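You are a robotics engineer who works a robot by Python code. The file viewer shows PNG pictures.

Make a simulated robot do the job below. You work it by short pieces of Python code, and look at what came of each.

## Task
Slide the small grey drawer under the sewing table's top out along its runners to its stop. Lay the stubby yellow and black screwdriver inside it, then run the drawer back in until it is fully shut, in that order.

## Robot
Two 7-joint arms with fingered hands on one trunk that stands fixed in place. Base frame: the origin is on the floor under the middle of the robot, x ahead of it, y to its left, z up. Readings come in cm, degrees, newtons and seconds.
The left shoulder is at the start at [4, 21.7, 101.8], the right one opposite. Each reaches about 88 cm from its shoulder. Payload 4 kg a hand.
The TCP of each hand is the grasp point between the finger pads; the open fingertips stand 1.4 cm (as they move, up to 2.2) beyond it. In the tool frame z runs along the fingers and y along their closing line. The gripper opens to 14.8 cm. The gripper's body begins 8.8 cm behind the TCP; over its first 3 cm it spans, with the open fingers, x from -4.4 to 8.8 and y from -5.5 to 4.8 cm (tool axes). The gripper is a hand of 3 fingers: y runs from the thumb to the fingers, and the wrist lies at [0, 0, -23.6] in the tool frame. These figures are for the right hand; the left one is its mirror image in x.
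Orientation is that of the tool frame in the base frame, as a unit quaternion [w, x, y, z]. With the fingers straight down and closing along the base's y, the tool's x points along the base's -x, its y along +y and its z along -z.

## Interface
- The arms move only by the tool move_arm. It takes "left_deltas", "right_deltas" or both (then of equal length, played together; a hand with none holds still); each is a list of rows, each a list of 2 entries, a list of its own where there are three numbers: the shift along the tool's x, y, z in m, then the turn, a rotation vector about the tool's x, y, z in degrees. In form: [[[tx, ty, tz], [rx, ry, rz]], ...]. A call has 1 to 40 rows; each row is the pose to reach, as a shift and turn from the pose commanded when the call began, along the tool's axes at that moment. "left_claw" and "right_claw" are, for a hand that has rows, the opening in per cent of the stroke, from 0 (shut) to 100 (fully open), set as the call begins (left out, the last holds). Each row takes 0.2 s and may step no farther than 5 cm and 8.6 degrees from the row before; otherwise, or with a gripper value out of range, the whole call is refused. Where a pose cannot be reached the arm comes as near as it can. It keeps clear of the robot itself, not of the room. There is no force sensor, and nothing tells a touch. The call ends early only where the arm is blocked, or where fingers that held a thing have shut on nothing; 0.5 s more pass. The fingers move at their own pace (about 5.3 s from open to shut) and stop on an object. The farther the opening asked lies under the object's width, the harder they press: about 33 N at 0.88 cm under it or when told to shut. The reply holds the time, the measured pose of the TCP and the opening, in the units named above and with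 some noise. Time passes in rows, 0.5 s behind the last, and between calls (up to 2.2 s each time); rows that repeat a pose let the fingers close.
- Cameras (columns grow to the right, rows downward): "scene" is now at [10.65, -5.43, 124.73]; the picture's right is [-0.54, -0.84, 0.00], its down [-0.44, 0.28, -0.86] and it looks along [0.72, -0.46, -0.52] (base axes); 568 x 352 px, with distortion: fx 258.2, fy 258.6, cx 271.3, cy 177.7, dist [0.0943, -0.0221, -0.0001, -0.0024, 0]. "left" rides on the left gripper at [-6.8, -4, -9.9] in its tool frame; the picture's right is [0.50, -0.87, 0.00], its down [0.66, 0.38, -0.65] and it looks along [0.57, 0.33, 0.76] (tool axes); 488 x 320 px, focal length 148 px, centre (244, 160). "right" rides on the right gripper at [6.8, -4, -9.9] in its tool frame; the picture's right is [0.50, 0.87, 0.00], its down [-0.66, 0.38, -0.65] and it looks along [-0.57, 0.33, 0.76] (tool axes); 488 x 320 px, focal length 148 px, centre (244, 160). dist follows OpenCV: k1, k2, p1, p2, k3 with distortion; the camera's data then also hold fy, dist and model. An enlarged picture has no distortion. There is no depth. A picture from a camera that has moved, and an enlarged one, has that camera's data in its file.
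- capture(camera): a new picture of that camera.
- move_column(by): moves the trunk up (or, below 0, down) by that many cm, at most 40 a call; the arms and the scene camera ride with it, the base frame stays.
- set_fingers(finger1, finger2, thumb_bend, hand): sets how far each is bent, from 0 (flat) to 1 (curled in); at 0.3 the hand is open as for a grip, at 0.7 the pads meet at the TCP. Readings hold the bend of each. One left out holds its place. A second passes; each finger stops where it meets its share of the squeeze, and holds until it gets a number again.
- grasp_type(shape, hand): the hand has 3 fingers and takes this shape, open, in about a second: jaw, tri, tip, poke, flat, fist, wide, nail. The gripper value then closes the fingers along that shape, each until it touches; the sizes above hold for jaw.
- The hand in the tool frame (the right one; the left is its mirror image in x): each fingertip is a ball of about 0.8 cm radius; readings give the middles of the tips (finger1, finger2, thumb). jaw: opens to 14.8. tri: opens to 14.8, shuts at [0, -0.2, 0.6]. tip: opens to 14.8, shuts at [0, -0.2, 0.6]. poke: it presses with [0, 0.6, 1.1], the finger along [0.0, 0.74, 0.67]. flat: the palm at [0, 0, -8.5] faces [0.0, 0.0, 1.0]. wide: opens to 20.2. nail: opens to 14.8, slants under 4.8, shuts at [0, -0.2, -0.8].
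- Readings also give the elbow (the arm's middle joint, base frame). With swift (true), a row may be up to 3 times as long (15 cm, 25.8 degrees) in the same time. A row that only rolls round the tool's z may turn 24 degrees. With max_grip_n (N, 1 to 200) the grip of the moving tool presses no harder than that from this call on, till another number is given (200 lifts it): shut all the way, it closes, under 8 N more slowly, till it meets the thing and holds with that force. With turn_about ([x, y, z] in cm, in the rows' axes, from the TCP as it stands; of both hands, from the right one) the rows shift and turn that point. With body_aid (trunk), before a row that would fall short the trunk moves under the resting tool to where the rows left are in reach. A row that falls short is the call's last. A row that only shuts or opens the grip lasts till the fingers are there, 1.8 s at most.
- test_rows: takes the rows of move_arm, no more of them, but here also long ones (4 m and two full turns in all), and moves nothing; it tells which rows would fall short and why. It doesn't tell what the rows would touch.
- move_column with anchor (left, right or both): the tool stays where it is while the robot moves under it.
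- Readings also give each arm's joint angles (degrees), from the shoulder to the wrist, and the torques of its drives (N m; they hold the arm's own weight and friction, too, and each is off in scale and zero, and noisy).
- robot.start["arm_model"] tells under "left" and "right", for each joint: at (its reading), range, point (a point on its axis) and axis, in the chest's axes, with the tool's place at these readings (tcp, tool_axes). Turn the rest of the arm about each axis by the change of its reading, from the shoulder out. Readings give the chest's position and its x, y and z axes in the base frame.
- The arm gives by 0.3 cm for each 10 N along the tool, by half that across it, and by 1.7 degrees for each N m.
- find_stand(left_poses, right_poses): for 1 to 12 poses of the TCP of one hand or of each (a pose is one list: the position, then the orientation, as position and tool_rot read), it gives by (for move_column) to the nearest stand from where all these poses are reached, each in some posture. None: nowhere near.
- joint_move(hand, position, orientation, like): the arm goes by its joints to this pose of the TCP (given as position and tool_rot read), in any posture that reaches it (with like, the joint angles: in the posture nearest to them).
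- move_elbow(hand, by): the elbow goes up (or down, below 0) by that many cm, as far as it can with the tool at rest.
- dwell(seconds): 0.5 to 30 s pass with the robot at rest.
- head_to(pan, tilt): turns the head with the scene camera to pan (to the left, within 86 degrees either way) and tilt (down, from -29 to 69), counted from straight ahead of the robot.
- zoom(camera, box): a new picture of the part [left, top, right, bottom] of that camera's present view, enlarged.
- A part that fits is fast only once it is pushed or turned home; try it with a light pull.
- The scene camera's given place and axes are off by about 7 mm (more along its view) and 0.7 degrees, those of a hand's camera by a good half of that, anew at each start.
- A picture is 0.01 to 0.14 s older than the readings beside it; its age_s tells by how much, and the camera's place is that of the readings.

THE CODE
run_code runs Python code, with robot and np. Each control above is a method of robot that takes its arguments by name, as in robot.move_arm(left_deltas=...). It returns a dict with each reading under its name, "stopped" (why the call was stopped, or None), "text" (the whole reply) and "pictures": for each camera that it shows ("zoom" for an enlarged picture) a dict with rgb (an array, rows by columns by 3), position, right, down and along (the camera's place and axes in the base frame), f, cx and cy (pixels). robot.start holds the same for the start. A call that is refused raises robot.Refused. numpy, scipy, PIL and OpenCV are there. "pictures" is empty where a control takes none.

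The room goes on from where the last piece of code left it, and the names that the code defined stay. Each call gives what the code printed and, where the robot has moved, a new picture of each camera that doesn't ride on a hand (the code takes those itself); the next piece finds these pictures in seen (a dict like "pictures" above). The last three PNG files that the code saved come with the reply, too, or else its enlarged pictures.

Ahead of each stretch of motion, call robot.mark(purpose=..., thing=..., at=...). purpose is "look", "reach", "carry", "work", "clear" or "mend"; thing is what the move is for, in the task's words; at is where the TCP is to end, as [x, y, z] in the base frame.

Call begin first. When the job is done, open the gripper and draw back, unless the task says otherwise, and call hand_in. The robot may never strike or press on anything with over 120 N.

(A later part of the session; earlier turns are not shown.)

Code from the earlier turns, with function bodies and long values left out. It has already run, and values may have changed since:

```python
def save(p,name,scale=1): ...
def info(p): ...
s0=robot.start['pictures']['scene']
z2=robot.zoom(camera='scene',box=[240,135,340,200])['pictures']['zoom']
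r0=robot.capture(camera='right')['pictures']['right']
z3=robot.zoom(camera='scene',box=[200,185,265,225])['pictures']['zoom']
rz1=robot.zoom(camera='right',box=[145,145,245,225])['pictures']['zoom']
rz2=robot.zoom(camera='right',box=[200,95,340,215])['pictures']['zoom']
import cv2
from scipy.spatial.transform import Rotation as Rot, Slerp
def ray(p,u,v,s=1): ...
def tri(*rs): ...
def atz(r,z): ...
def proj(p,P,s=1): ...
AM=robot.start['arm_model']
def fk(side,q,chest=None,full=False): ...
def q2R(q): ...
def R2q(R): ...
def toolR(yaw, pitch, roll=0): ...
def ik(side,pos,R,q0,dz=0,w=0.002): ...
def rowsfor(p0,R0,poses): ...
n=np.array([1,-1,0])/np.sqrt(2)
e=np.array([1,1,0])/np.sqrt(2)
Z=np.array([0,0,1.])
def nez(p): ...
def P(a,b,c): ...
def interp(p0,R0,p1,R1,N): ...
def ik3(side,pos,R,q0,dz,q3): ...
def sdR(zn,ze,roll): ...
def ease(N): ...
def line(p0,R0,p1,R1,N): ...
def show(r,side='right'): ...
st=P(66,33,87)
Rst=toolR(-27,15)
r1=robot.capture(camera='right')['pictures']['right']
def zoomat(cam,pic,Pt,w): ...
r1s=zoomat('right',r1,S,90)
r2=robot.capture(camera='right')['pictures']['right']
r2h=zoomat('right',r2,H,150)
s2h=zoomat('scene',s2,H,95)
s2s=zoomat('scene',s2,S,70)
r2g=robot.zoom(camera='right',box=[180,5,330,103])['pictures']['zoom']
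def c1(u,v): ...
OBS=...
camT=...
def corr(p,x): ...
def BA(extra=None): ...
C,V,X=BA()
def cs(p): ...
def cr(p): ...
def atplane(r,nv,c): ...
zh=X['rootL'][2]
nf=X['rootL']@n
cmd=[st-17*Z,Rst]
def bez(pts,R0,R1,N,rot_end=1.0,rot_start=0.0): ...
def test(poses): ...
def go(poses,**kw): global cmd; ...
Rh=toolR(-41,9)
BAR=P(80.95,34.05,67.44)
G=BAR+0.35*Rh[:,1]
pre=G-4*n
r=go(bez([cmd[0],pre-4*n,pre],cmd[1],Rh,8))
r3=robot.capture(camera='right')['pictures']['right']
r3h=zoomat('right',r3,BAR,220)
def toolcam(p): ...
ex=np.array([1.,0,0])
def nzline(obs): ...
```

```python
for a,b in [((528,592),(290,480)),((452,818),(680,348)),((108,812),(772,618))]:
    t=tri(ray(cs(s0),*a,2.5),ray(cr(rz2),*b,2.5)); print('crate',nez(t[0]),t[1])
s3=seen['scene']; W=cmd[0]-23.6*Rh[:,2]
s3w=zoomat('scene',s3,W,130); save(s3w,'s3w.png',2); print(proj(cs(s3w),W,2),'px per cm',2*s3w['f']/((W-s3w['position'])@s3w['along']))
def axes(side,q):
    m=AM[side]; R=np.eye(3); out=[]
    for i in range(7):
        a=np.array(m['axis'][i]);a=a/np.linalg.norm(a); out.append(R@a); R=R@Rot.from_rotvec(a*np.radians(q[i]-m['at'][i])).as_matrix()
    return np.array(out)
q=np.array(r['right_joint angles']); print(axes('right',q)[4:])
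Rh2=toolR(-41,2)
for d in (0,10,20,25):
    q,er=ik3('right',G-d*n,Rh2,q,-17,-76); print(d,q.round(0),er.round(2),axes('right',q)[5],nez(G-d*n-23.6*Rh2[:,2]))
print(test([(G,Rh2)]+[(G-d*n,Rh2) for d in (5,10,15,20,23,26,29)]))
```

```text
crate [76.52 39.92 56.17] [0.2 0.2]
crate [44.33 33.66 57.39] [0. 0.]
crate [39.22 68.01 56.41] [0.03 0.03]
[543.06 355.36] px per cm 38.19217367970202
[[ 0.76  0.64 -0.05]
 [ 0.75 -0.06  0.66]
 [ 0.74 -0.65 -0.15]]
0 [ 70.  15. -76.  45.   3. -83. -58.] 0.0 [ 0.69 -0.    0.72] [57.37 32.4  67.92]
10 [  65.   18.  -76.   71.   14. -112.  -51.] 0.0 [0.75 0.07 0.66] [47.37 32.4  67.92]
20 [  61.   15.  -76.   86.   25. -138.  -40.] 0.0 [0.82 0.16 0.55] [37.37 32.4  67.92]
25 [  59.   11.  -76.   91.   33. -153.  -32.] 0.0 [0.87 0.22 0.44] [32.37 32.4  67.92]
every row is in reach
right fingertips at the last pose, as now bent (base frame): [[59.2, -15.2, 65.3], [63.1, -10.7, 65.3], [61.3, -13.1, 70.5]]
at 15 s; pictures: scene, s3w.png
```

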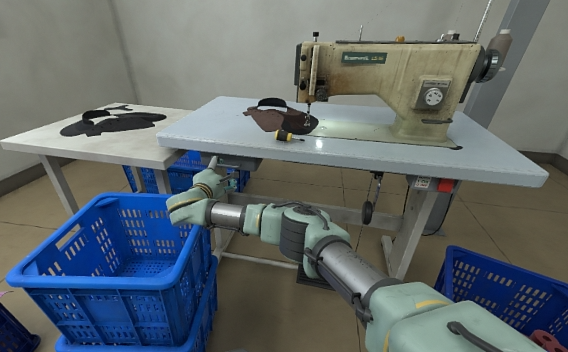

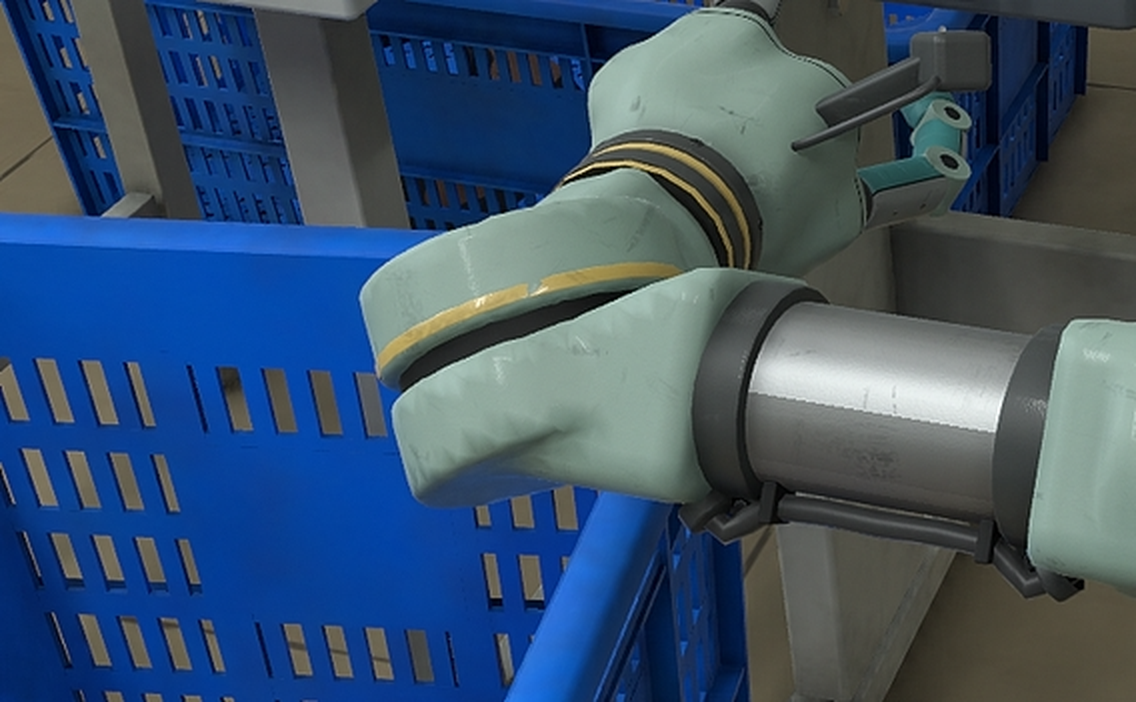

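```python
Rh=Rh2
G=BAR+0.25*Rh[:,1]-0.05*n
robot.mark(purpose='reach',thing='small grey drawer',at=list(map(float,G)))
r=go(bez([cmd[0],G],cmd[1],Rh,7,rot_end=0.7),right_claw=27)
r4=robot.capture(camera='right')['pictures']['right']
r4h=zoomat('right',r4,BAR,220); save(r4h,'r4h.png',2.5)
if not r['stopped'] and np.linalg.norm(np.array(r['right_position'])-G)<0.45:
    r=go([(G,Rh)],right_claw=0,max_grip_n=22)
    r5h=zoomat('right',r4,BAR,220); save(r5h,'r5h.png',2.5)
```

```text
t 16.9 stopped None pos [ 81.18 -33.11  67.11] nez [80.82 33.99 67.11] z [ 0.75 -0.66 -0.04] w 3.94
  q [71.9, 16.2, -82.5, 46.8, 9.1, -85.2, -55.0] tau [26.32, 0.67, 3.48, 0.59, -1.13, -0.12, -0.02] elbow [38.4, -28.99, 74.19] chest [0.4, 0.13, 84.64]
  tips [[2.46, 1.41, 0.66], [-2.38, 1.42, 0.63], [-0.03, -2.81, 0.57]] bend [0.59, 0.59, 0.59]
  err nez [-0.08 -0.06 -0.08] rot err [-0.07  0.11 -0.04]
t 19.0 stopped None pos [ 81.11 -33.23  67.08] nez [80.85 33.86 67.08] z [ 0.75 -0.66 -0.04] w 0.62
  q [71.9, 16.3, -82.6, 46.7, 9.1, -85.0, -55.0] tau [25.31, -0.66, 3.3, 0.58, -0.76, -0.08, -0.02] elbow [38.4, -28.99, 74.19] chest [0.4, 0.13, 84.64]
  tips [[0.42, 0.06, 0.39], [-0.55, 0.15, 0.37], [-0.08, -0.75, 0.33]] bend [0.72, 0.72, 0.68]
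  err nez [-0.04 -0.19 -0.11] rot err [-0.07  0.11 -0.04]
at 19 s; pictures: scene, r4h.png, r5h.png
```

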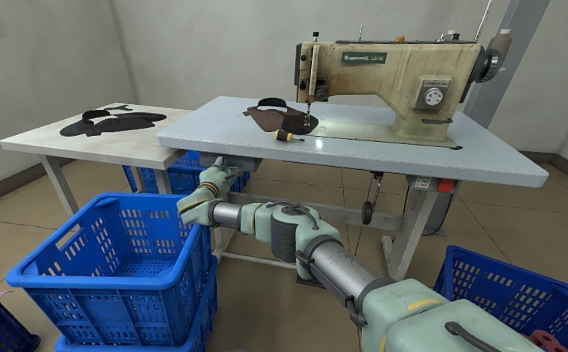

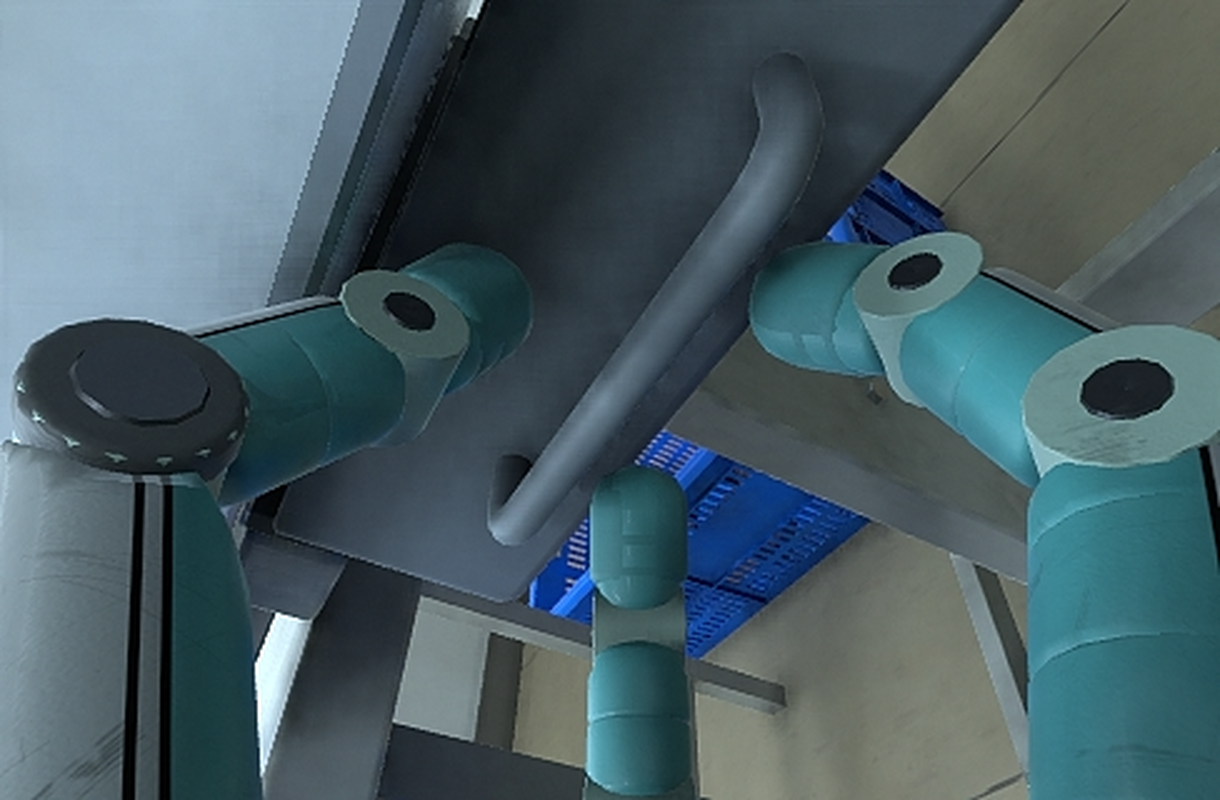

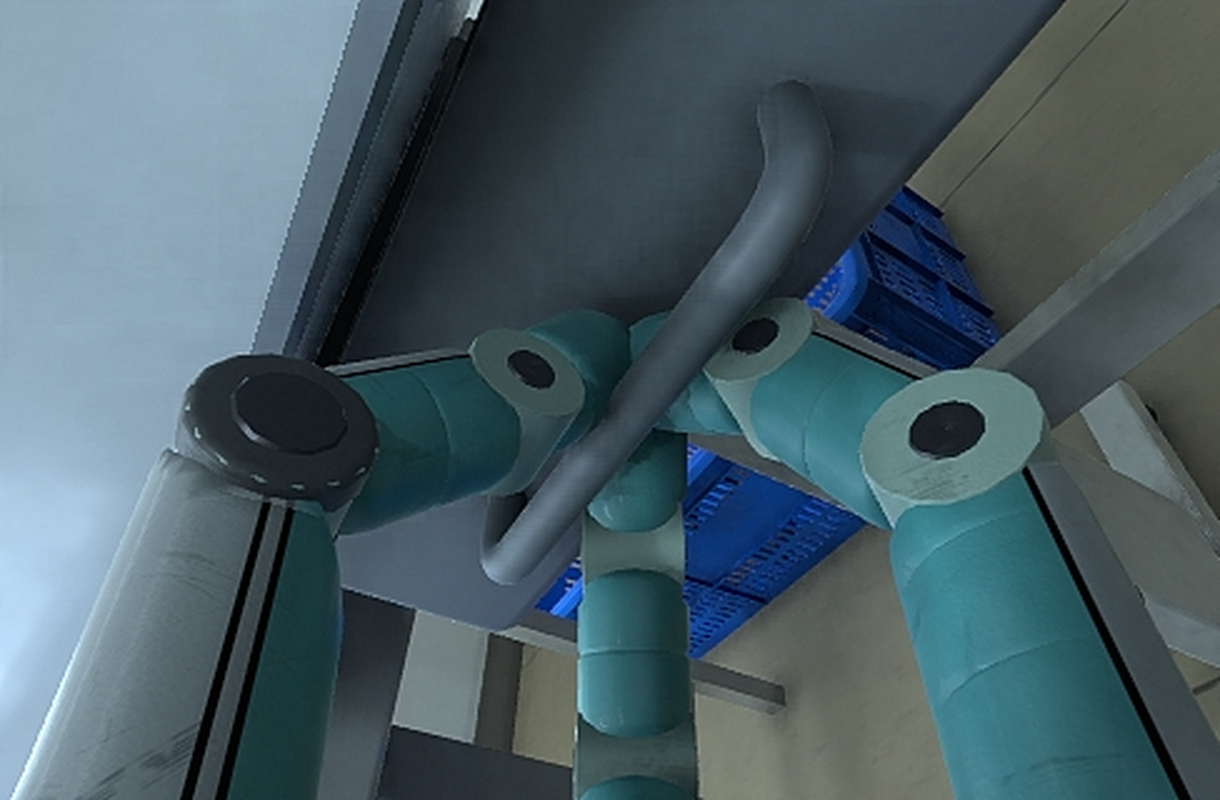

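```python
print('root now',nez(atz(ray(cr(r5h),787,112,2.5),67.44)),'before',nez(atz(ray(cr(r4h),781,84,2.5),67.44)))
print('root by e',nez(atplane(ray(cr(r5h),506,512,2.5),e,38.55)),nez(atplane(ray(cr(r4h),512,472,2.5),e,38.55)))
log=[r]
robot.mark(purpose='work',thing='small grey drawer',at=list(map(float,G-10*n)))
r=go(bez([G,G-10*n],Rh,Rh,14)); log.append(r)
r6=robot.capture(camera='right')['pictures']['right']; save(r6,'r6.png',2.5)
s6h=zoomat('scene',s3,P(78,30,69),110); save(s6h,'s6h.png',2)
```

```text
root now [82.25 29.62 67.44] before [82.79 29.58 67.44]
root by e [81.87 38.55 67.51] [82.76 38.55 67.48]
t 22.2 stopped None pos [ 74.16 -26.1   67.07] nez [70.89 33.98 67.07] z [ 0.75 -0.66 -0.04] w 0.61
  q [64.8, 18.4, -74.9, 72.2, 14.0, -112.1, -51.7] tau [22.54, -0.69, 4.46, 1.62, -0.93, -0.2, 0.06] elbow [36.32, -30.52, 70.47] chest [0.39, 0.14, 84.59]
  tips [[0.42, 0.06, 0.39], [-0.55, 0.15, 0.37], [-0.08, -0.75, 0.33]] bend [0.72, 0.72, 0.68]
  err nez [ 0.   -0.07 -0.12] rot err [-0.21  0.11  0.03]
at 22 s; pictures: scene, r6.png, s6h.png
```

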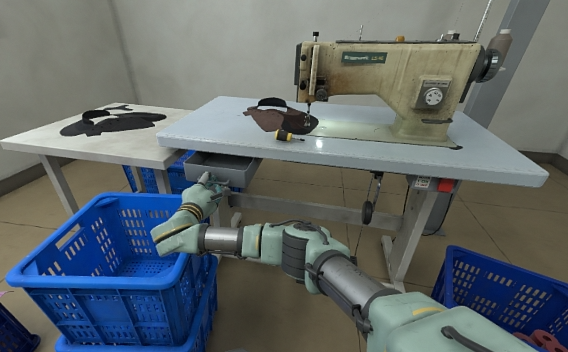

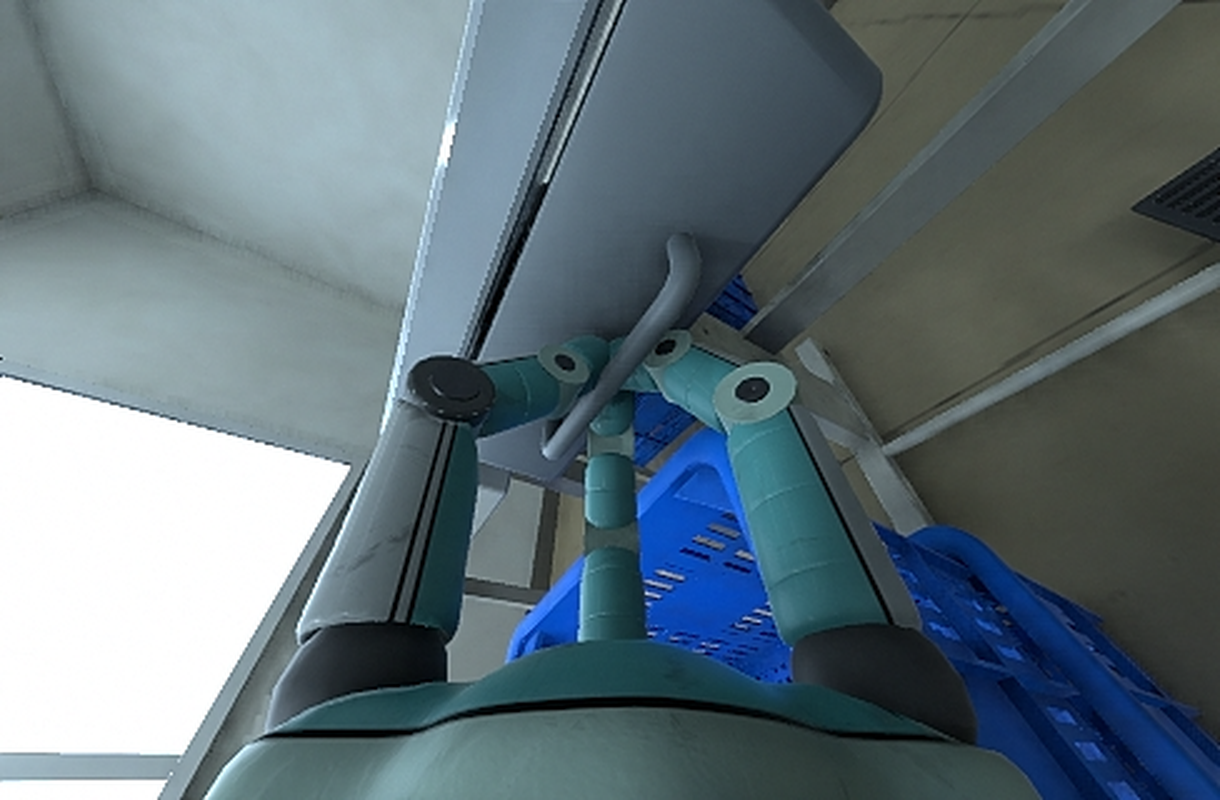

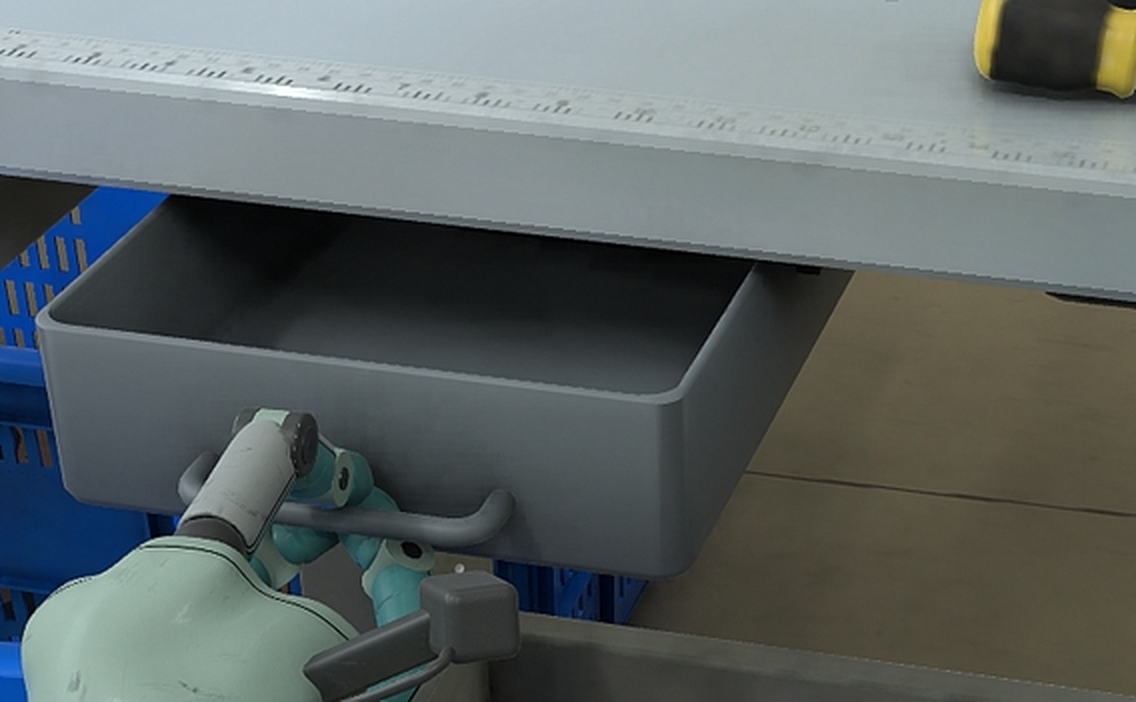

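```python
def patch(p): return cv2.cvtColor(p['rgb'],cv2.COLOR_RGB2GRAY).astype(np.float32)
ref=patch(zoomat('right',r4,BAR,220))[20:110,285:350]
def slip():
    g=patch(zoomat('right',r4,BAR,220)); m=cv2.matchTemplate(g[:140,250:390],ref,cv2.TM_CCOEFF_NORMED); _,mx,_,loc=cv2.minMaxLoc(m)
    return np.array([loc[0]+250-285,loc[1]-20]),round(mx,2)
robot.mark(purpose='work',thing='small grey drawer',at=list(map(float,G-19*n)))
d=10
while d<20.5:
    d+=1.5
    r=go(bez([cmd[0],G-d*n],Rh,Rh,3)); sl=slip(); print('d',d,'slip',sl)
    dt=np.array(r['right_joint torques'])-np.array(log[-1]['right_joint torques']); log.append(r)
    err=(np.array(r['right_position'])-cmd[0])@n
    if r['stopped'] or err>0.25 or np.abs(sl[0]).max()>2 or np.abs(dt[1:4]).max()>2.5: print('resistance',err,dt); break
r7h=zoomat('right',r4,BAR,220); save(r7h,'r7h.png',2)
s7h=zoomat('scene',s3,P(72,30,69),130); save(s7h,'s7h.png',2)
```

```text
t 23.1 stopped None pos [ 73.05 -25.12  67.26] nez [69.42 33.89 67.26] z [ 0.75 -0.66 -0.04] w 0.61
  q [63.5, 18.1, -73.7, 74.8, 14.2, -115.4, -51.5] tau [22.38, -0.52, 4.38, 1.81, -0.99, -0.23, 0.04] elbow [36.26, -30.24, 69.56] chest [0.43, 0.02, 84.67]
  tips [[0.42, 0.06, 0.39], [-0.55, 0.15, 0.37], [-0.08, -0.75, 0.33]] bend [0.72, 0.72, 0.68]
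  err nez [ 0.03 -0.16  0.07] rot err [-0.21  0.11  0.03]
d 11.5 slip (array([0, 0]), 0.97)
t 24.1 stopped None pos [ 72.21 -24.    67.15] nez [68.03 34.09 67.15] z [ 0.75 -0.66 -0.04] w 0.61
  q [62.0, 17.4, -72.3, 77.3, 14.3, -118.8, -51.3] tau [21.15, -1.05, 4.2, 1.75, -0.66, -0.09, 0.05] elbow [36.15, -30.04, 68.75] chest [0.42, 0.03, 84.68]
  tips [[0.42, 0.06, 0.39], [-0.55, 0.15, 0.37], [-0.08, -0.75, 0.33]] bend [0.72, 0.72, 0.68]
  err nez [ 0.14  0.04 -0.04] rot err [-0.21  0.11  0.03]
d 13.0 slip (array([0, 0]), 0.95)
t 25.0 stopped None pos [ 71.01 -22.85  67.1 ] nez [66.37 34.05 67.1 ] z [ 0.75 -0.66 -0.04] w 0.61
  q [60.6, 16.7, -71.0, 79.8, 14.2, -122.0, -51.2] tau [20.42, -0.95, 4.2, 1.65, -0.56, -0.1, 0.04] elbow [35.38, -29.43, 68.16] chest [0.42, 0.04, 84.68]
  tips [[0.42, 0.06, 0.39], [-0.55, 0.15, 0.37], [-0.08, -0.75, 0.33]] bend [0.72, 0.72, 0.68]
  err nez [-0.02  0.   -0.09] rot err [-0.25  0.04 -0.04]
d 14.5 slip (array([ 0, -1]), 0.94)
t 26.0 stopped None pos [ 69.84 -21.86  67.07] nez [64.84 33.93 67.07] z [ 0.75 -0.66 -0.04] w 0.61
  q [59.3, 15.9, -69.8, 81.8, 14.2, -124.9, -51.1] tau [22.48, -1.24, 4.69, 2.18, -1.42, -0.31, 0.04] elbow [35.56, -28.89, 67.19] chest [0.44, 0.03, 84.67]
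  tips [[0.42, 0.06, 0.39], [-0.44, 0.19, 0.41], [-0.08, -0.75, 0.33]] bend [0.72, 0.72, 0.68]
  err nez [-0.05 -0.12 -0.12] rot err [-0.21  0.11  0.03]
d 16.0 slip (array([1, 0]), 0.93)
t 27.0 stopped None pos [ 68.9  -20.85  67.14] nez [63.46 33.98 67.14] z [ 0.75 -0.66 -0.04] w 0.57
  q [57.9, 14.9, -68.6, 83.8, 13.9, -127.9, -51.0] tau [23.37, -1.69, 4.39, 2.29, -1.71, -0.31, 0.01] elbow [35.3, -28.39, 66.74] chest [0.44, 0.03, 84.67]
  tips [[0.42, 0.06, 0.39], [-0.44, 0.19, 0.41], [0.01, -0.86, 0.27]] bend [0.72, 0.72, 0.68]
  err nez [ 0.07 -0.07 -0.05] rot err [-0.21  0.11  0.03]
d 17.5 slip (array([1, 1]), 0.92)
t 28.1 stopped None pos [ 67.83 -19.75  67.09] nez [61.93 34.   67.09] z [ 0.75 -0.66 -0.04] w 0.55
  q [56.5, 13.9, -67.6, 85.7, 13.6, -130.5, -51.1] tau [22.27, -1.83, 4.47, 2.36, -1.55, -0.35, -0.01] elbow [35.03, -27.79, 65.79] chest [0.44, 0.03, 84.67]
  tips [[0.42, 0.06, 0.39], [-0.44, 0.19, 0.41], [0.02, -0.83, 0.5]] bend [0.72, 0.72, 0.68]
  err nez [ 0.04 -0.05 -0.1 ] rot err [-0.25  0.04 -0.04]
d 19.0 slip (array([1, 0]), 0.92)
t 29.0 stopped None pos [ 66.75 -18.68  67.08] nez [60.41 33.99 67.08] z [ 0.75 -0.66 -0.04] w 0.55
  q [55.7, 13.0, -67.8, 87.2, 14.6, -134.1, -49.6] tau [21.25, -1.78, 4.3, 2.17, -1.09, -0.21, 0.01] elbow [34.76, -27.4, 65.53] chest [0.42, 0.04, 84.7]
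  tips [[0.42, 0.06, 0.39], [-0.44, 0.19, 0.41], [0.02, -0.83, 0.5]] bend [0.72, 0.72, 0.68]
  err nez [ 0.02 -0.06 -0.11] rot err [-0.1   0.04 -0.11]
d 20.5 slip (array([1, 0]), 0.92)
at 29 s; pictures: scene, r7h.png, s7h.png
```

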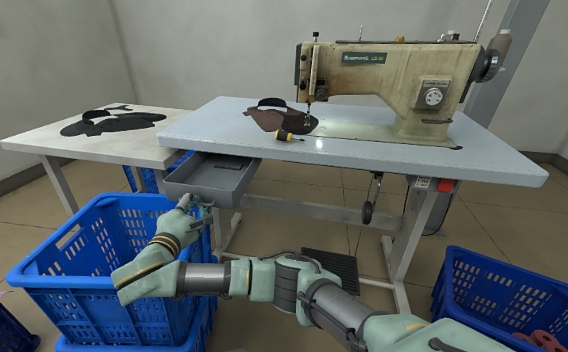

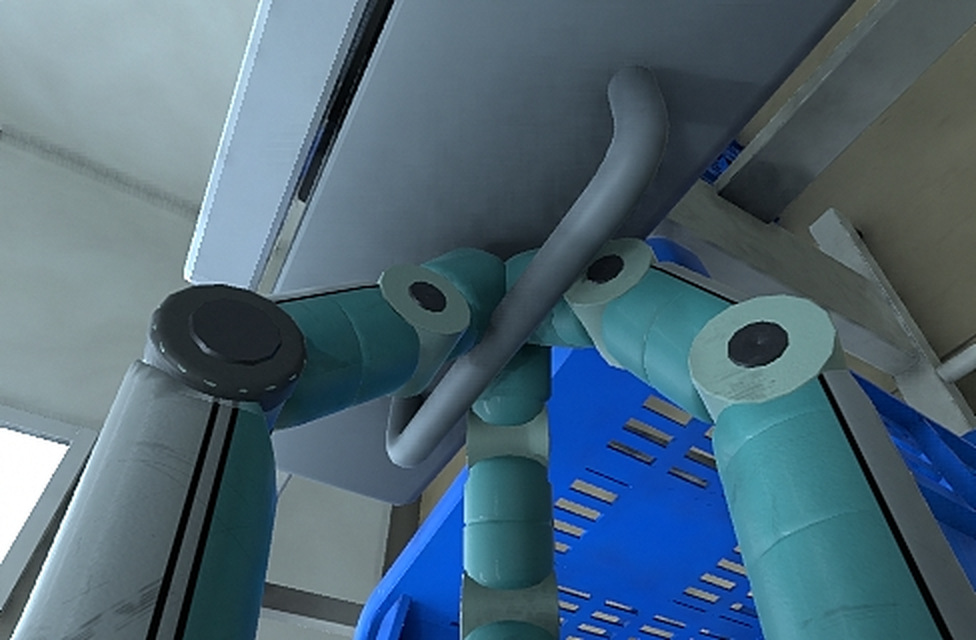

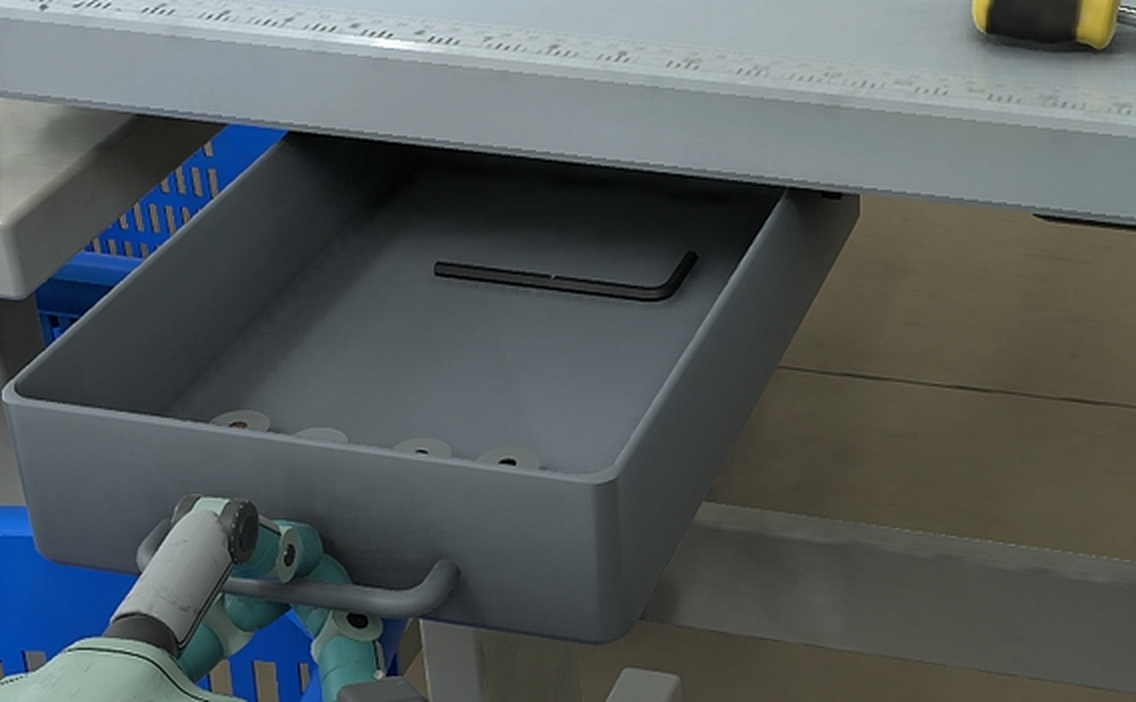

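```python
print('back end',nez(atplane(ray(cs(s7h),859,215,2),e,24.1)),'front',nez(atplane(ray(cs(s7h),612,478,2),e,24.4)))
robot.mark(purpose='work',thing='small grey drawer',at=list(map(float,G-23*n)))
while d<25.2:
    d+=1.2
    r=go(bez([cmd[0],G-d*n],Rh,Rh,3)); sl=slip(); print('d',d,'slip',sl)
    dt=np.array(r['right_joint torques'])-np.array(log[-1]['right_joint torques']); log.append(r)
    err=(np.array(r['right_position'])-cmd[0])@n
    if r['stopped'] or err>0.25 or np.abs(sl[0]).max()>2 or np.abs(dt[1:4]).max()>2.5: print('resistance',err,dt); break
r8h=zoomat('right',r4,BAR,220); save(r8h,'r8h.png',2)
s8h=zoomat('scene',s3,P(72,30,69),130); save(s8h,'s8h.png',2)
```

```text
back end [90.55 24.1  65.79] front [62.41 24.4  71.26]
t 29.8 stopped None pos [ 66.21 -18.03  67.12] nez [59.57 34.07 67.12] z [ 0.75 -0.66 -0.04] w 0.52
  q [54.9, 12.2, -67.0, 88.1, 14.3, -135.7, -49.7] tau [18.73, -3.88, 2.98, 2.9, -0.94, -0.26, 0.06] elbow [34.31, -26.82, 64.4] chest [0.48, 0.01, 84.48]
  tips [[0.42, 0.06, 0.39], [-0.47, 0.09, 0.3], [0.02, -0.83, 0.5]] bend [0.72, 0.72, 0.68]
  err nez [ 0.38  0.02 -0.07] rot err [-0.29  0.29  0.07]
d 21.7 slip (array([-1,  0]), 0.92)
resistance 0.3753788679753949 [-2.52 -2.1  -1.32  0.73  0.15 -0.05  0.05]
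at 30 s; pictures: scene, r8h.png, s8h.png
```

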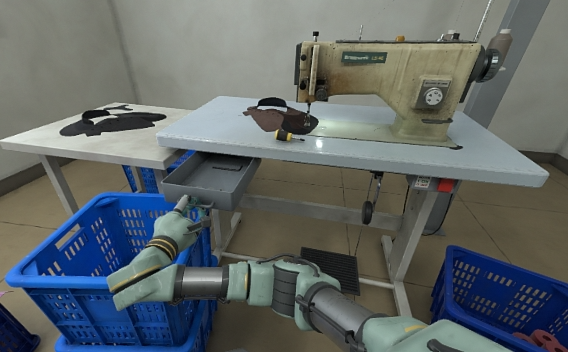

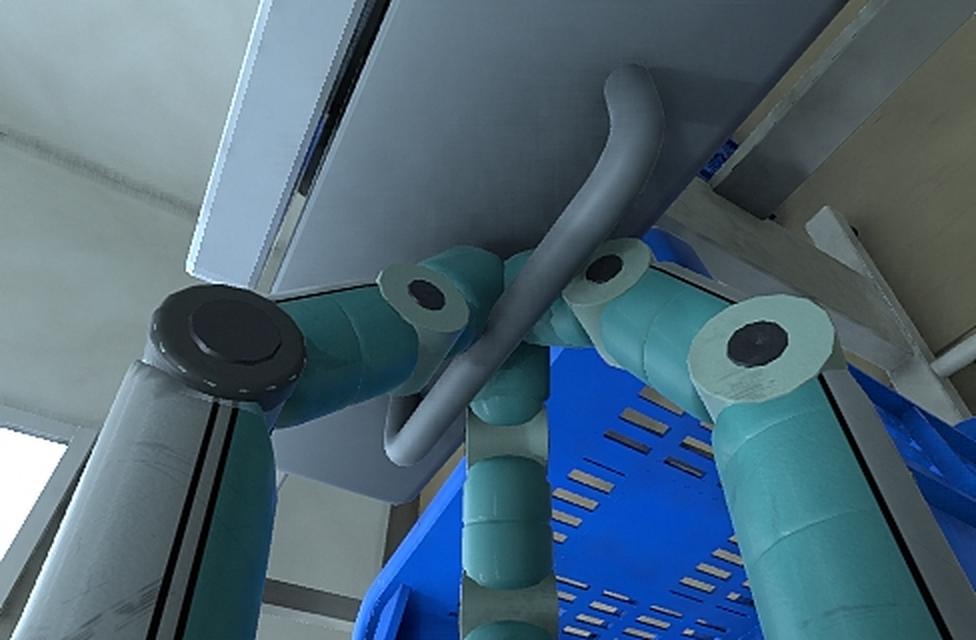

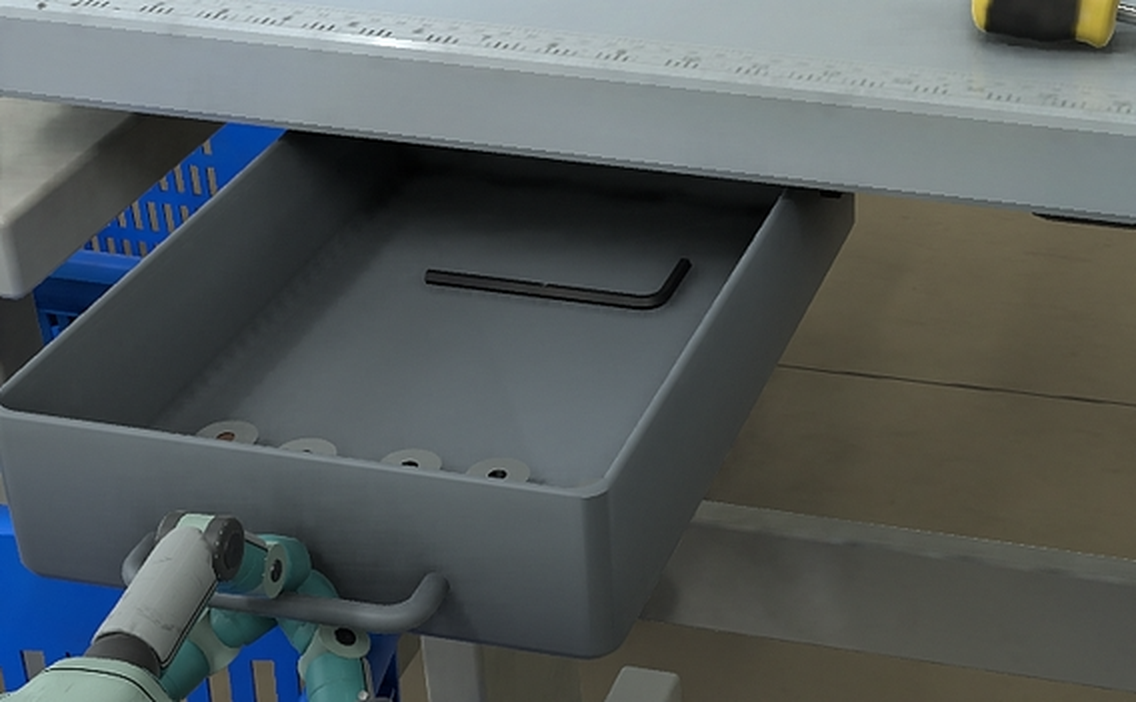

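```python
d+=0.5
robot.mark(purpose='work',thing='small grey drawer',at=list(map(float,G-d*n)))
r=go(bez([cmd[0],G-d*n],Rh,Rh,2)); print(slip()); log.append(r)
s9h=zoomat('scene',s3,P(72,30,69),130); save(s9h,'s9h.png',2)
def shift(a,b,box):
    l,t,rr,bb=box; A=patch(a)[t:bb,l:rr].copy();B=patch(b)[t:bb,l:rr].copy()
    return np.round(cv2.phaseCorrelate(A,B,cv2.createHanningWindow((rr-l,bb-t),cv2.CV_32F))[0],2)
print('hex key shift 7->8',shift(s7h,s8h,(200,115,355,170)),'8->9',shift(s8h,s9h,(200,115,355,170)),'table',shift(s8h,s9h,(300,0,560,70)))
```

```text
t 30.5 stopped None pos [ 66.15 -18.18  67.1 ] nez [59.63 33.92 67.1 ] z [ 0.75 -0.66 -0.04] w 0.5
  q [54.6, 12.0, -66.7, 88.4, 14.2, -136.1, -49.8] tau [17.21, -6.16, 1.45, 4.03, -0.96, -0.5, 0.07] elbow [34.15, -26.62, 64.77] chest [0.49, 0.06, 84.66]
  tips [[0.42, 0.06, 0.39], [-0.47, 0.09, 0.3], [-0.02, -0.93, 0.47]] bend [0.72, 0.71, 0.68]
  err nez [ 0.94 -0.13 -0.09] rot err [-0.32  0.37 -0.  ]
(array([-2, -2]), 0.91)
hex key shift 7->8 [-3.91  4.08] 8->9 [ 0.16 -0.66] table [ 0.3  -0.76]
at 31 s; pictures: scene, s9h.png
```

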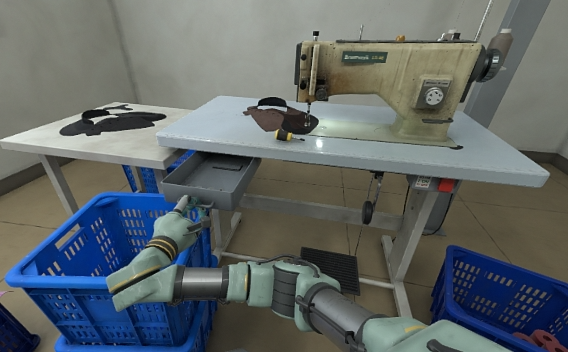

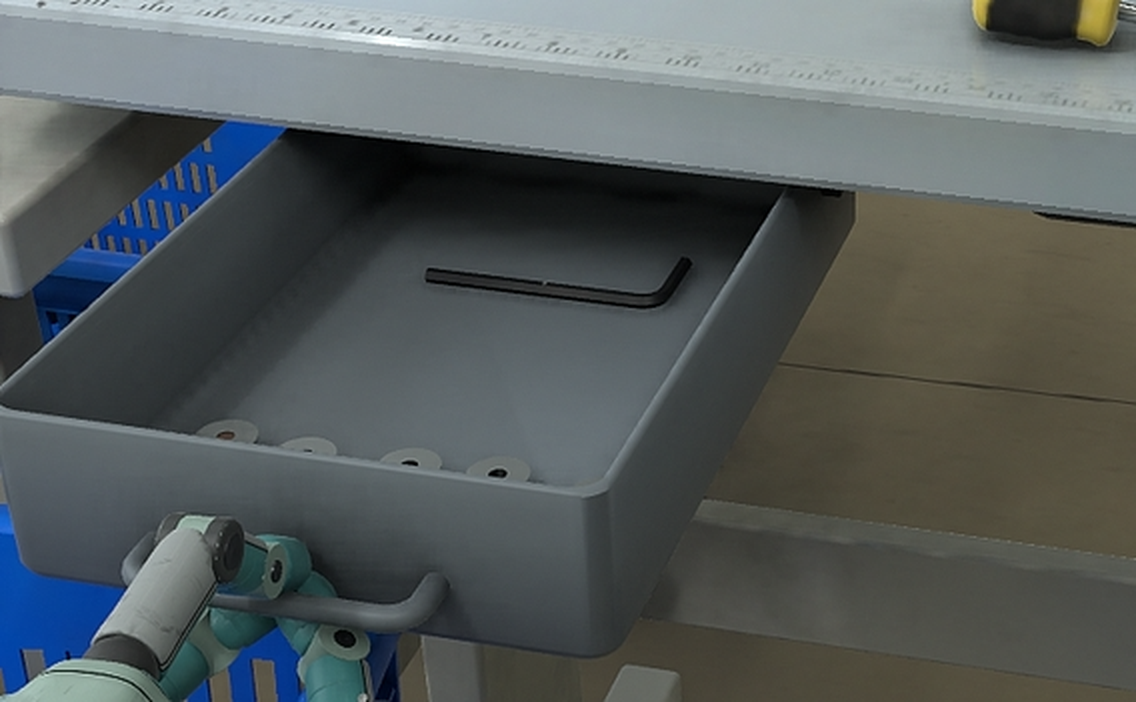

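```python
s9s=zoomat('scene',s3,P(86.5,14,77.3),48); save(s9s,'s9s.png',2)
def axisline(obs):
    # each obs: picture, two pixels on the axis -> plane; returns point+direction
    Ns=[];cs_=[]
    for p,a,b,s in obs:
        o,d1=ray(p,*a,s);_,d2=ray(p,*b,s);m=np.cross(d1,d2);m/=np.linalg.norm(m);Ns.append(m);cs_.append(m@o)
    return np.array(Ns),np.array(cs_)
Ns,cc=axisline([(cs(z2),(205,247.5),(341,278),1),(cs(s2s),(458,338),(905,430),2),(cr(rz1),(184,65),(326,272),2.5)])
for ee in (9.3,14,18.5): print(nez(np.linalg.lstsq(np.r_[Ns,[e*10]],np.r_[cc,ee*10],rcond=None)[0]))
print('shaft root',nez(tri(ray(cs(z2),272,262),ray(cr(rz1),255,170,2.5),ray(cs(s2s),680,384,2))[0]))
for nm,a,b in [('butt',(440,275),(421,395)),('b2',(480,253),(447,422)),('b3',(520,261),(490,433)),('mid',(570,273),(540,441)),('m2',(605,286),(578,440)),('neck',(640,306),(612,437)),('collar',(686,311),(656,450))]:
    o,d1=ray(cs(s2s),*a,2);_,d2=ray(cs(s2s),*b,2); m=atplane((o,(d1+d2)/2),n,86.5)
    print(nm,nez(m),'dia',round(np.linalg.norm(d1-d2)*np.linalg.norm(m-o),2))
print('butt end',nez(atplane(ray(cs(s2s),422,330,2),n,86.6)))
print('hex',nez(atz(ray(cs(s9h),428,274,2),66)),nez(atz(ray(cs(s9h),650,302,2),66)))
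print('bobbins',[nez(atz(ray(cs(s9h),u,v,2),66.6)) for u,v in [(227,436),(307,452),(410,464),(498,473)]])
print('rim',[nez(atz(ray(cs(s9h),u,v,2),71.3)) for u,v in [(2,405),(598,492),(785,190),(285,130)]])
print('leather',[nez(atz(ray(cs(z2),u,v,1),76.1)) for u,v in [(153,217),(228,203),(250,234),(275,240),(310,238),(380,215)]])
```

```text
[86.11  9.3  76.8 ]
[86.35 14.   77.22]
[86.57 18.5  77.63]
shaft root [86.51 13.72 77.1 ]
butt [86.5  18.6  77.62] dia 2.33
b2 [86.5  17.95 77.63] dia 3.29
b3 [86.5  17.13 77.51] dia 3.33
mid [86.5  16.14 77.4 ] dia 3.25
m2 [86.5  15.43 77.35] dia 2.98
neck [86.5  14.75 77.25] dia 2.55
collar [86.5  13.87 77.15] dia 2.7
butt end [86.6  18.79 77.67]
hex [81.28 38.63 66.  ] [81.22 29.78 66.  ]
bobbins [array([68.29, 40.12, 66.6 ]), array([68.02, 37.13, 66.6 ]), array([68.14, 33.58, 66.6 ]), array([68.31, 30.6 , 66.6 ])]
rim [array([61.78, 43.32, 71.3 ]), array([61.54, 24.48, 71.3 ]), array([81.21, 24.46, 71.3 ]), array([81.53, 43.84, 71.3 ])]
leather [array([92.03, 22.91, 76.1 ]), array([95.14, 18.24, 76.1 ]), array([91.34, 16.02, 76.1 ]), array([90.96, 14.25, 76.1 ]), array([91.76, 11.99, 76.1 ]), array([95.94,  7.68, 76.1 ])]
at 31 s; pictures: s9s.png
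```

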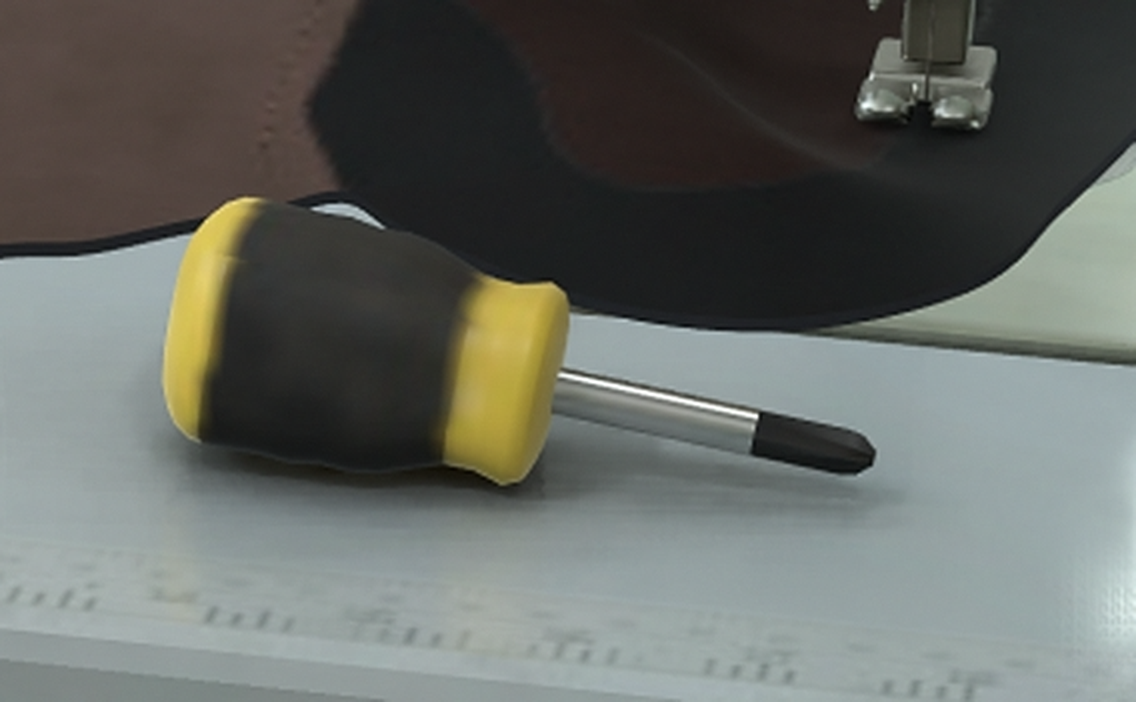

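```python
back=P(56.0,34.05,67.1)
robot.mark(purpose='clear',thing='small grey drawer',at=list(map(float,back)))
r=go([(cmd[0],Rh)],right_claw=31)
assert r['right_gripper_width']>3.5
r=go(bez([cmd[0],back],Rh,Rh,4))
r10h=zoomat('right',r4,BAR,220); save(r10h,'r10h.png',2.5)
print(proj(cr(r10h),X['rootL']-22*n,2.5),proj(cr(r10h),X['rootR']-22*n,2.5))
robot.mark(purpose='reach',thing='stubby yellow and black screwdriver',at=list(map(float,back+12*Z)))
r=robot.move_column(by=12); show(r); cmd[0]=cmd[0]+12*Z
```

```text
t 31.7 stopped None pos [ 65.46 -17.49  67.11] nez [58.65 33.92 67.11] z [ 0.75 -0.66 -0.04] w 4.56
  q [54.0, 11.4, -66.7, 88.9, 13.9, -137.0, -49.7] tau [21.68, -0.8, 4.26, 1.94, -1.12, -0.22, -0.04] elbow [34.33, -26.49, 64.27] chest [0.36, 0.1, 84.57]
  tips [[2.67, 1.57, 0.62], [-2.71, 1.56, 0.61], [-0.01, -3.14, 0.53]] bend [0.57, 0.58, 0.58]
  err nez [-0.04 -0.13 -0.08] rot err [-0.25  0.19 -0.04]
t 32.9 stopped None pos [ 63.64 -15.46  66.98] nez [55.93 34.07 66.98] z [ 0.75 -0.66 -0.04] w 4.58
  q [51.5, 9.1, -65.3, 91.4, 12.7, -141.1, -49.9] tau [20.3, -1.75, 4.26, 2.3, -1.18, -0.31, -0.02] elbow [33.34, -24.56, 62.99] chest [0.36, 0.1, 84.57]
  tips [[2.67, 1.57, 0.62], [-2.71, 1.56, 0.61], [-0.01, -3.14, 0.53]] bend [0.57, 0.58, 0.58]
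  err nez [-0.07  0.02 -0.12] rot err [-0.25  0.19 -0.04]
[518.36 378.13] [749.28   6.5 ]
t 35.0 stopped None pos [ 63.6  -15.4   78.93] nez [55.86 34.08 78.93] z [ 0.75 -0.66 -0.04] w 4.58
  q [51.8, 9.2, -65.8, 91.4, 13.7, -141.7, -49.0] tau [21.14, -0.9, 4.44, 2.34, -0.98, -0.32, -0.09] elbow [33.44, -24.88, 75.08] chest [0.42, 0.06, 96.48]
  tips [[2.67, 1.57, 0.62], [-2.71, 1.56, 0.61], [-0.01, -3.14, 0.53]] bend [0.57, 0.58, 0.58]
at 35 s; pictures: scene, r10h.png
```

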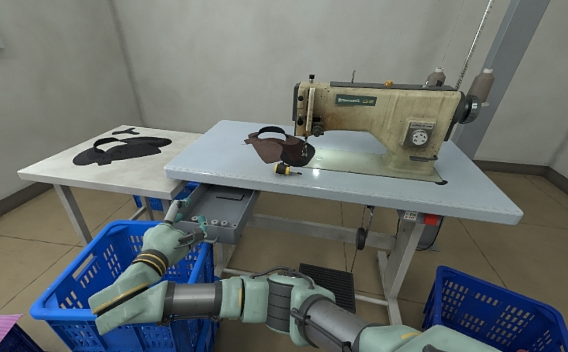

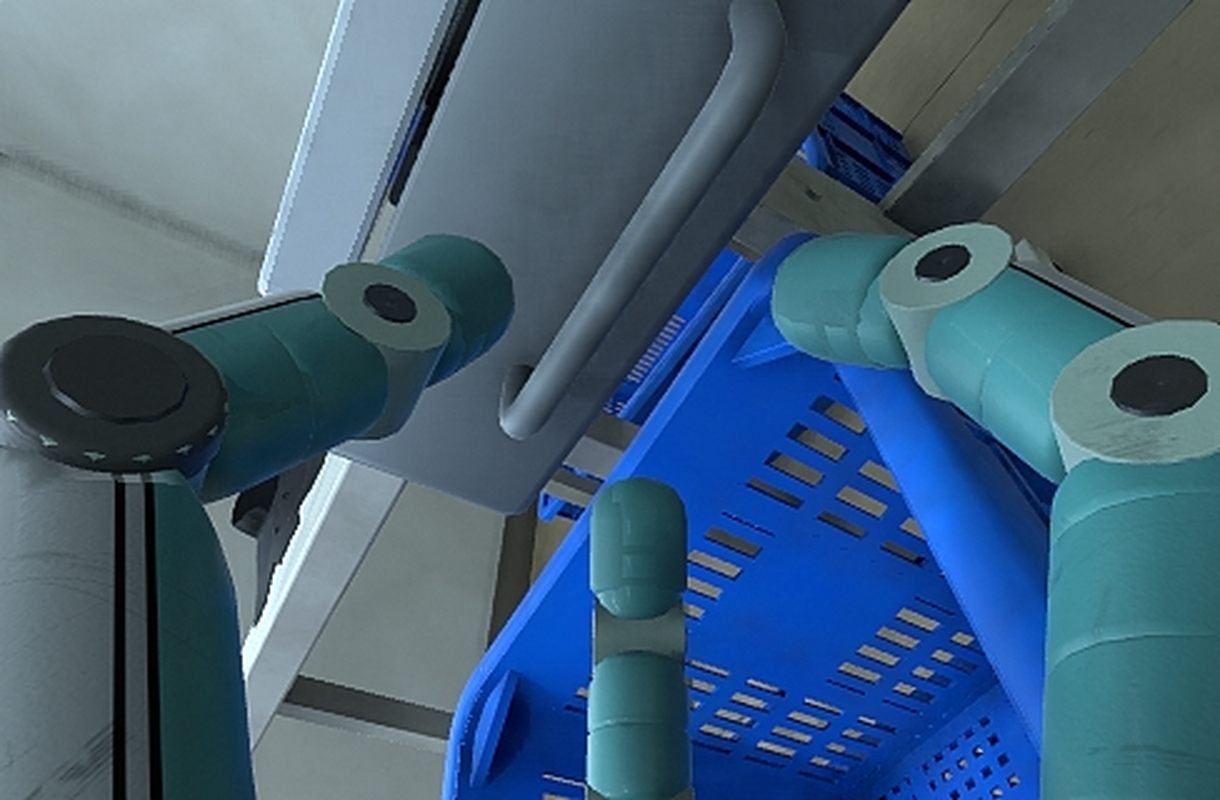

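```python
ax=P(0.045,1,0.09); ax/=np.linalg.norm(ax)
def gR(zn,ze,ax):
    z=zn*n+ze*e-np.sqrt(1-zn*zn-ze*ze)*Z
    a=ax-(ax@z)*z; a/=np.linalg.norm(a); b=np.cross(z,a)
    at=np.array([-.866,.5,0]); bt=np.cross([0,0,1],at)
    M=np.c_[a,b,z]@np.c_[at,bt,[0,0,1]].T
    return Rot.from_matrix(M).as_matrix()
A0=P(86.5,16.85,77.48)
for zn,ze in [(.42,.14),(.40,.14),(.385,.14)]:
    Rs=gR(zn,ze,ax); Sg=A0-(0.7+0.6)*Rs[:,2]
    print(zn,ze,nez(Sg),np.linalg.norm(Sg-23.6*Rs[:,2]-[4.05,-21.4,96.7]),[nez(Sg+Rs@np.array(t)) for t in r['right_fingertips']])
    preS=Sg-3*Rs[:,2]+2*Z
    path=bez([cmd[0],P(66,29,86),preS-3*Rs[:,2]+3*Z,preS],cmd[1],Rs,18,rot_end=.9)
    print(test(path+[(Sg,Rs)]))
```

```text
0.42 0.14 [85.95 16.67 78.65] 63.52968533261647 [array([83.75, 15.46, 76.73]), array([86.25, 19.84, 78.6 ]), array([88.63, 14.99, 79.05])]
every row is in reach
right fingertips at the last pose, as now bent (base frame): [[70.1, -48.2, 76.7], [75.0, -47.0, 78.6], [73.2, -52.0, 78.9]]
0.4 0.14 [85.98 16.67 78.66] 63.996421678451114 [array([83.74, 15.45, 76.79]), array([86.27, 19.84, 78.6 ]), array([88.67, 14.99, 79.  ])]
every row is in reach
right fingertips at the last pose, as now bent (base frame): [[70.0, -48.2, 76.7], [75.0, -47.0, 78.6], [73.3, -52.1, 78.9]]
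0.385 0.14 [86.   16.67 78.67] 64.3468348725773 [array([83.73, 15.45, 76.84]), array([86.29, 19.84, 78.61]), array([88.69, 14.99, 78.96])]
every row is in reach
right fingertips at the last pose, as now bent (base frame): [[70.0, -48.2, 76.8], [75.0, -47.0, 78.6], [73.3, -52.1, 78.8]]
at 35 s; pictures: scene
```

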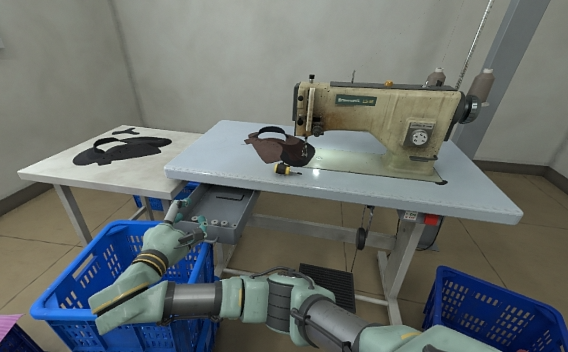

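```python
s10=seen['scene']; s10d=zoomat('scene',s10,P(72,33,68),110)
Rs=gR(.415,.14,ax); Sg=A0-1.3*Rs[:,2]; preS=Sg-2.5*Rs[:,2]+1*Z
robot.mark(purpose='reach',thing='stubby yellow and black screwdriver',at=list(map(float,Sg)))
r=go(bez([cmd[0],P(66,29,86),preS-3*Rs[:,2]+3*Z,preS],cmd[1],Rs,18,rot_end=.9),right_claw=32)
r11=robot.capture(camera='right')['pictures']['right']; save(r11,'r11.png',2.5)
r11s=zoomat('right',r11,A0-1.5*e,230); save(r11s,'r11s.png',2.5)
s11s=zoomat('scene',s10,A0+2*Z,60); save(s11s,'s11s.png',2)
print(proj(cr(r11s),X['tip'],2.5),proj(cr(r11s),P(86.4,13.6,77.15),2.5),proj(cr(r11s),A0,2.5),proj(cr(r11s),X['leath'],2.5))
pc=np.array(r['right_position']);Rc=q2R(r['right_tool_rot'])
for t in r['right_fingertips']: print(proj(cs(s11s),pc+Rc@np.array(t),2))
```

```text
t 39.1 stopped None pos [ 71.72 -48.67  81.8 ] nez [85.13 16.3  81.8 ] z [ 0.39 -0.2  -0.9 ] w 4.72
  q [78.1, 26.9, -15.5, 41.3, 53.9, -112.8, -79.1] tau [24.66, 1.76, 1.18, 3.41, -0.15, 0.28, 0.03] elbow [36.94, -37.59, 92.76] chest [0.44, 0.04, 96.61]
  tips [[2.67, 1.57, 0.62], [-2.77, 1.53, 0.61], [0.01, -3.24, 0.61]] bend [0.57, 0.57, 0.57]
  err nez [ 0.21 -0.02 -0.1 ] rot err [ 0.19  0.18 -0.27]
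[641.72 -45.64] [626.96 287.71] [623.51 454.67] [480.81 565.37]
[595.53 461.34]
[372.72 268.86]
[677.78 218.47]
at 39 s; pictures: scene, r11.png, r11s.png, s11s.png
```

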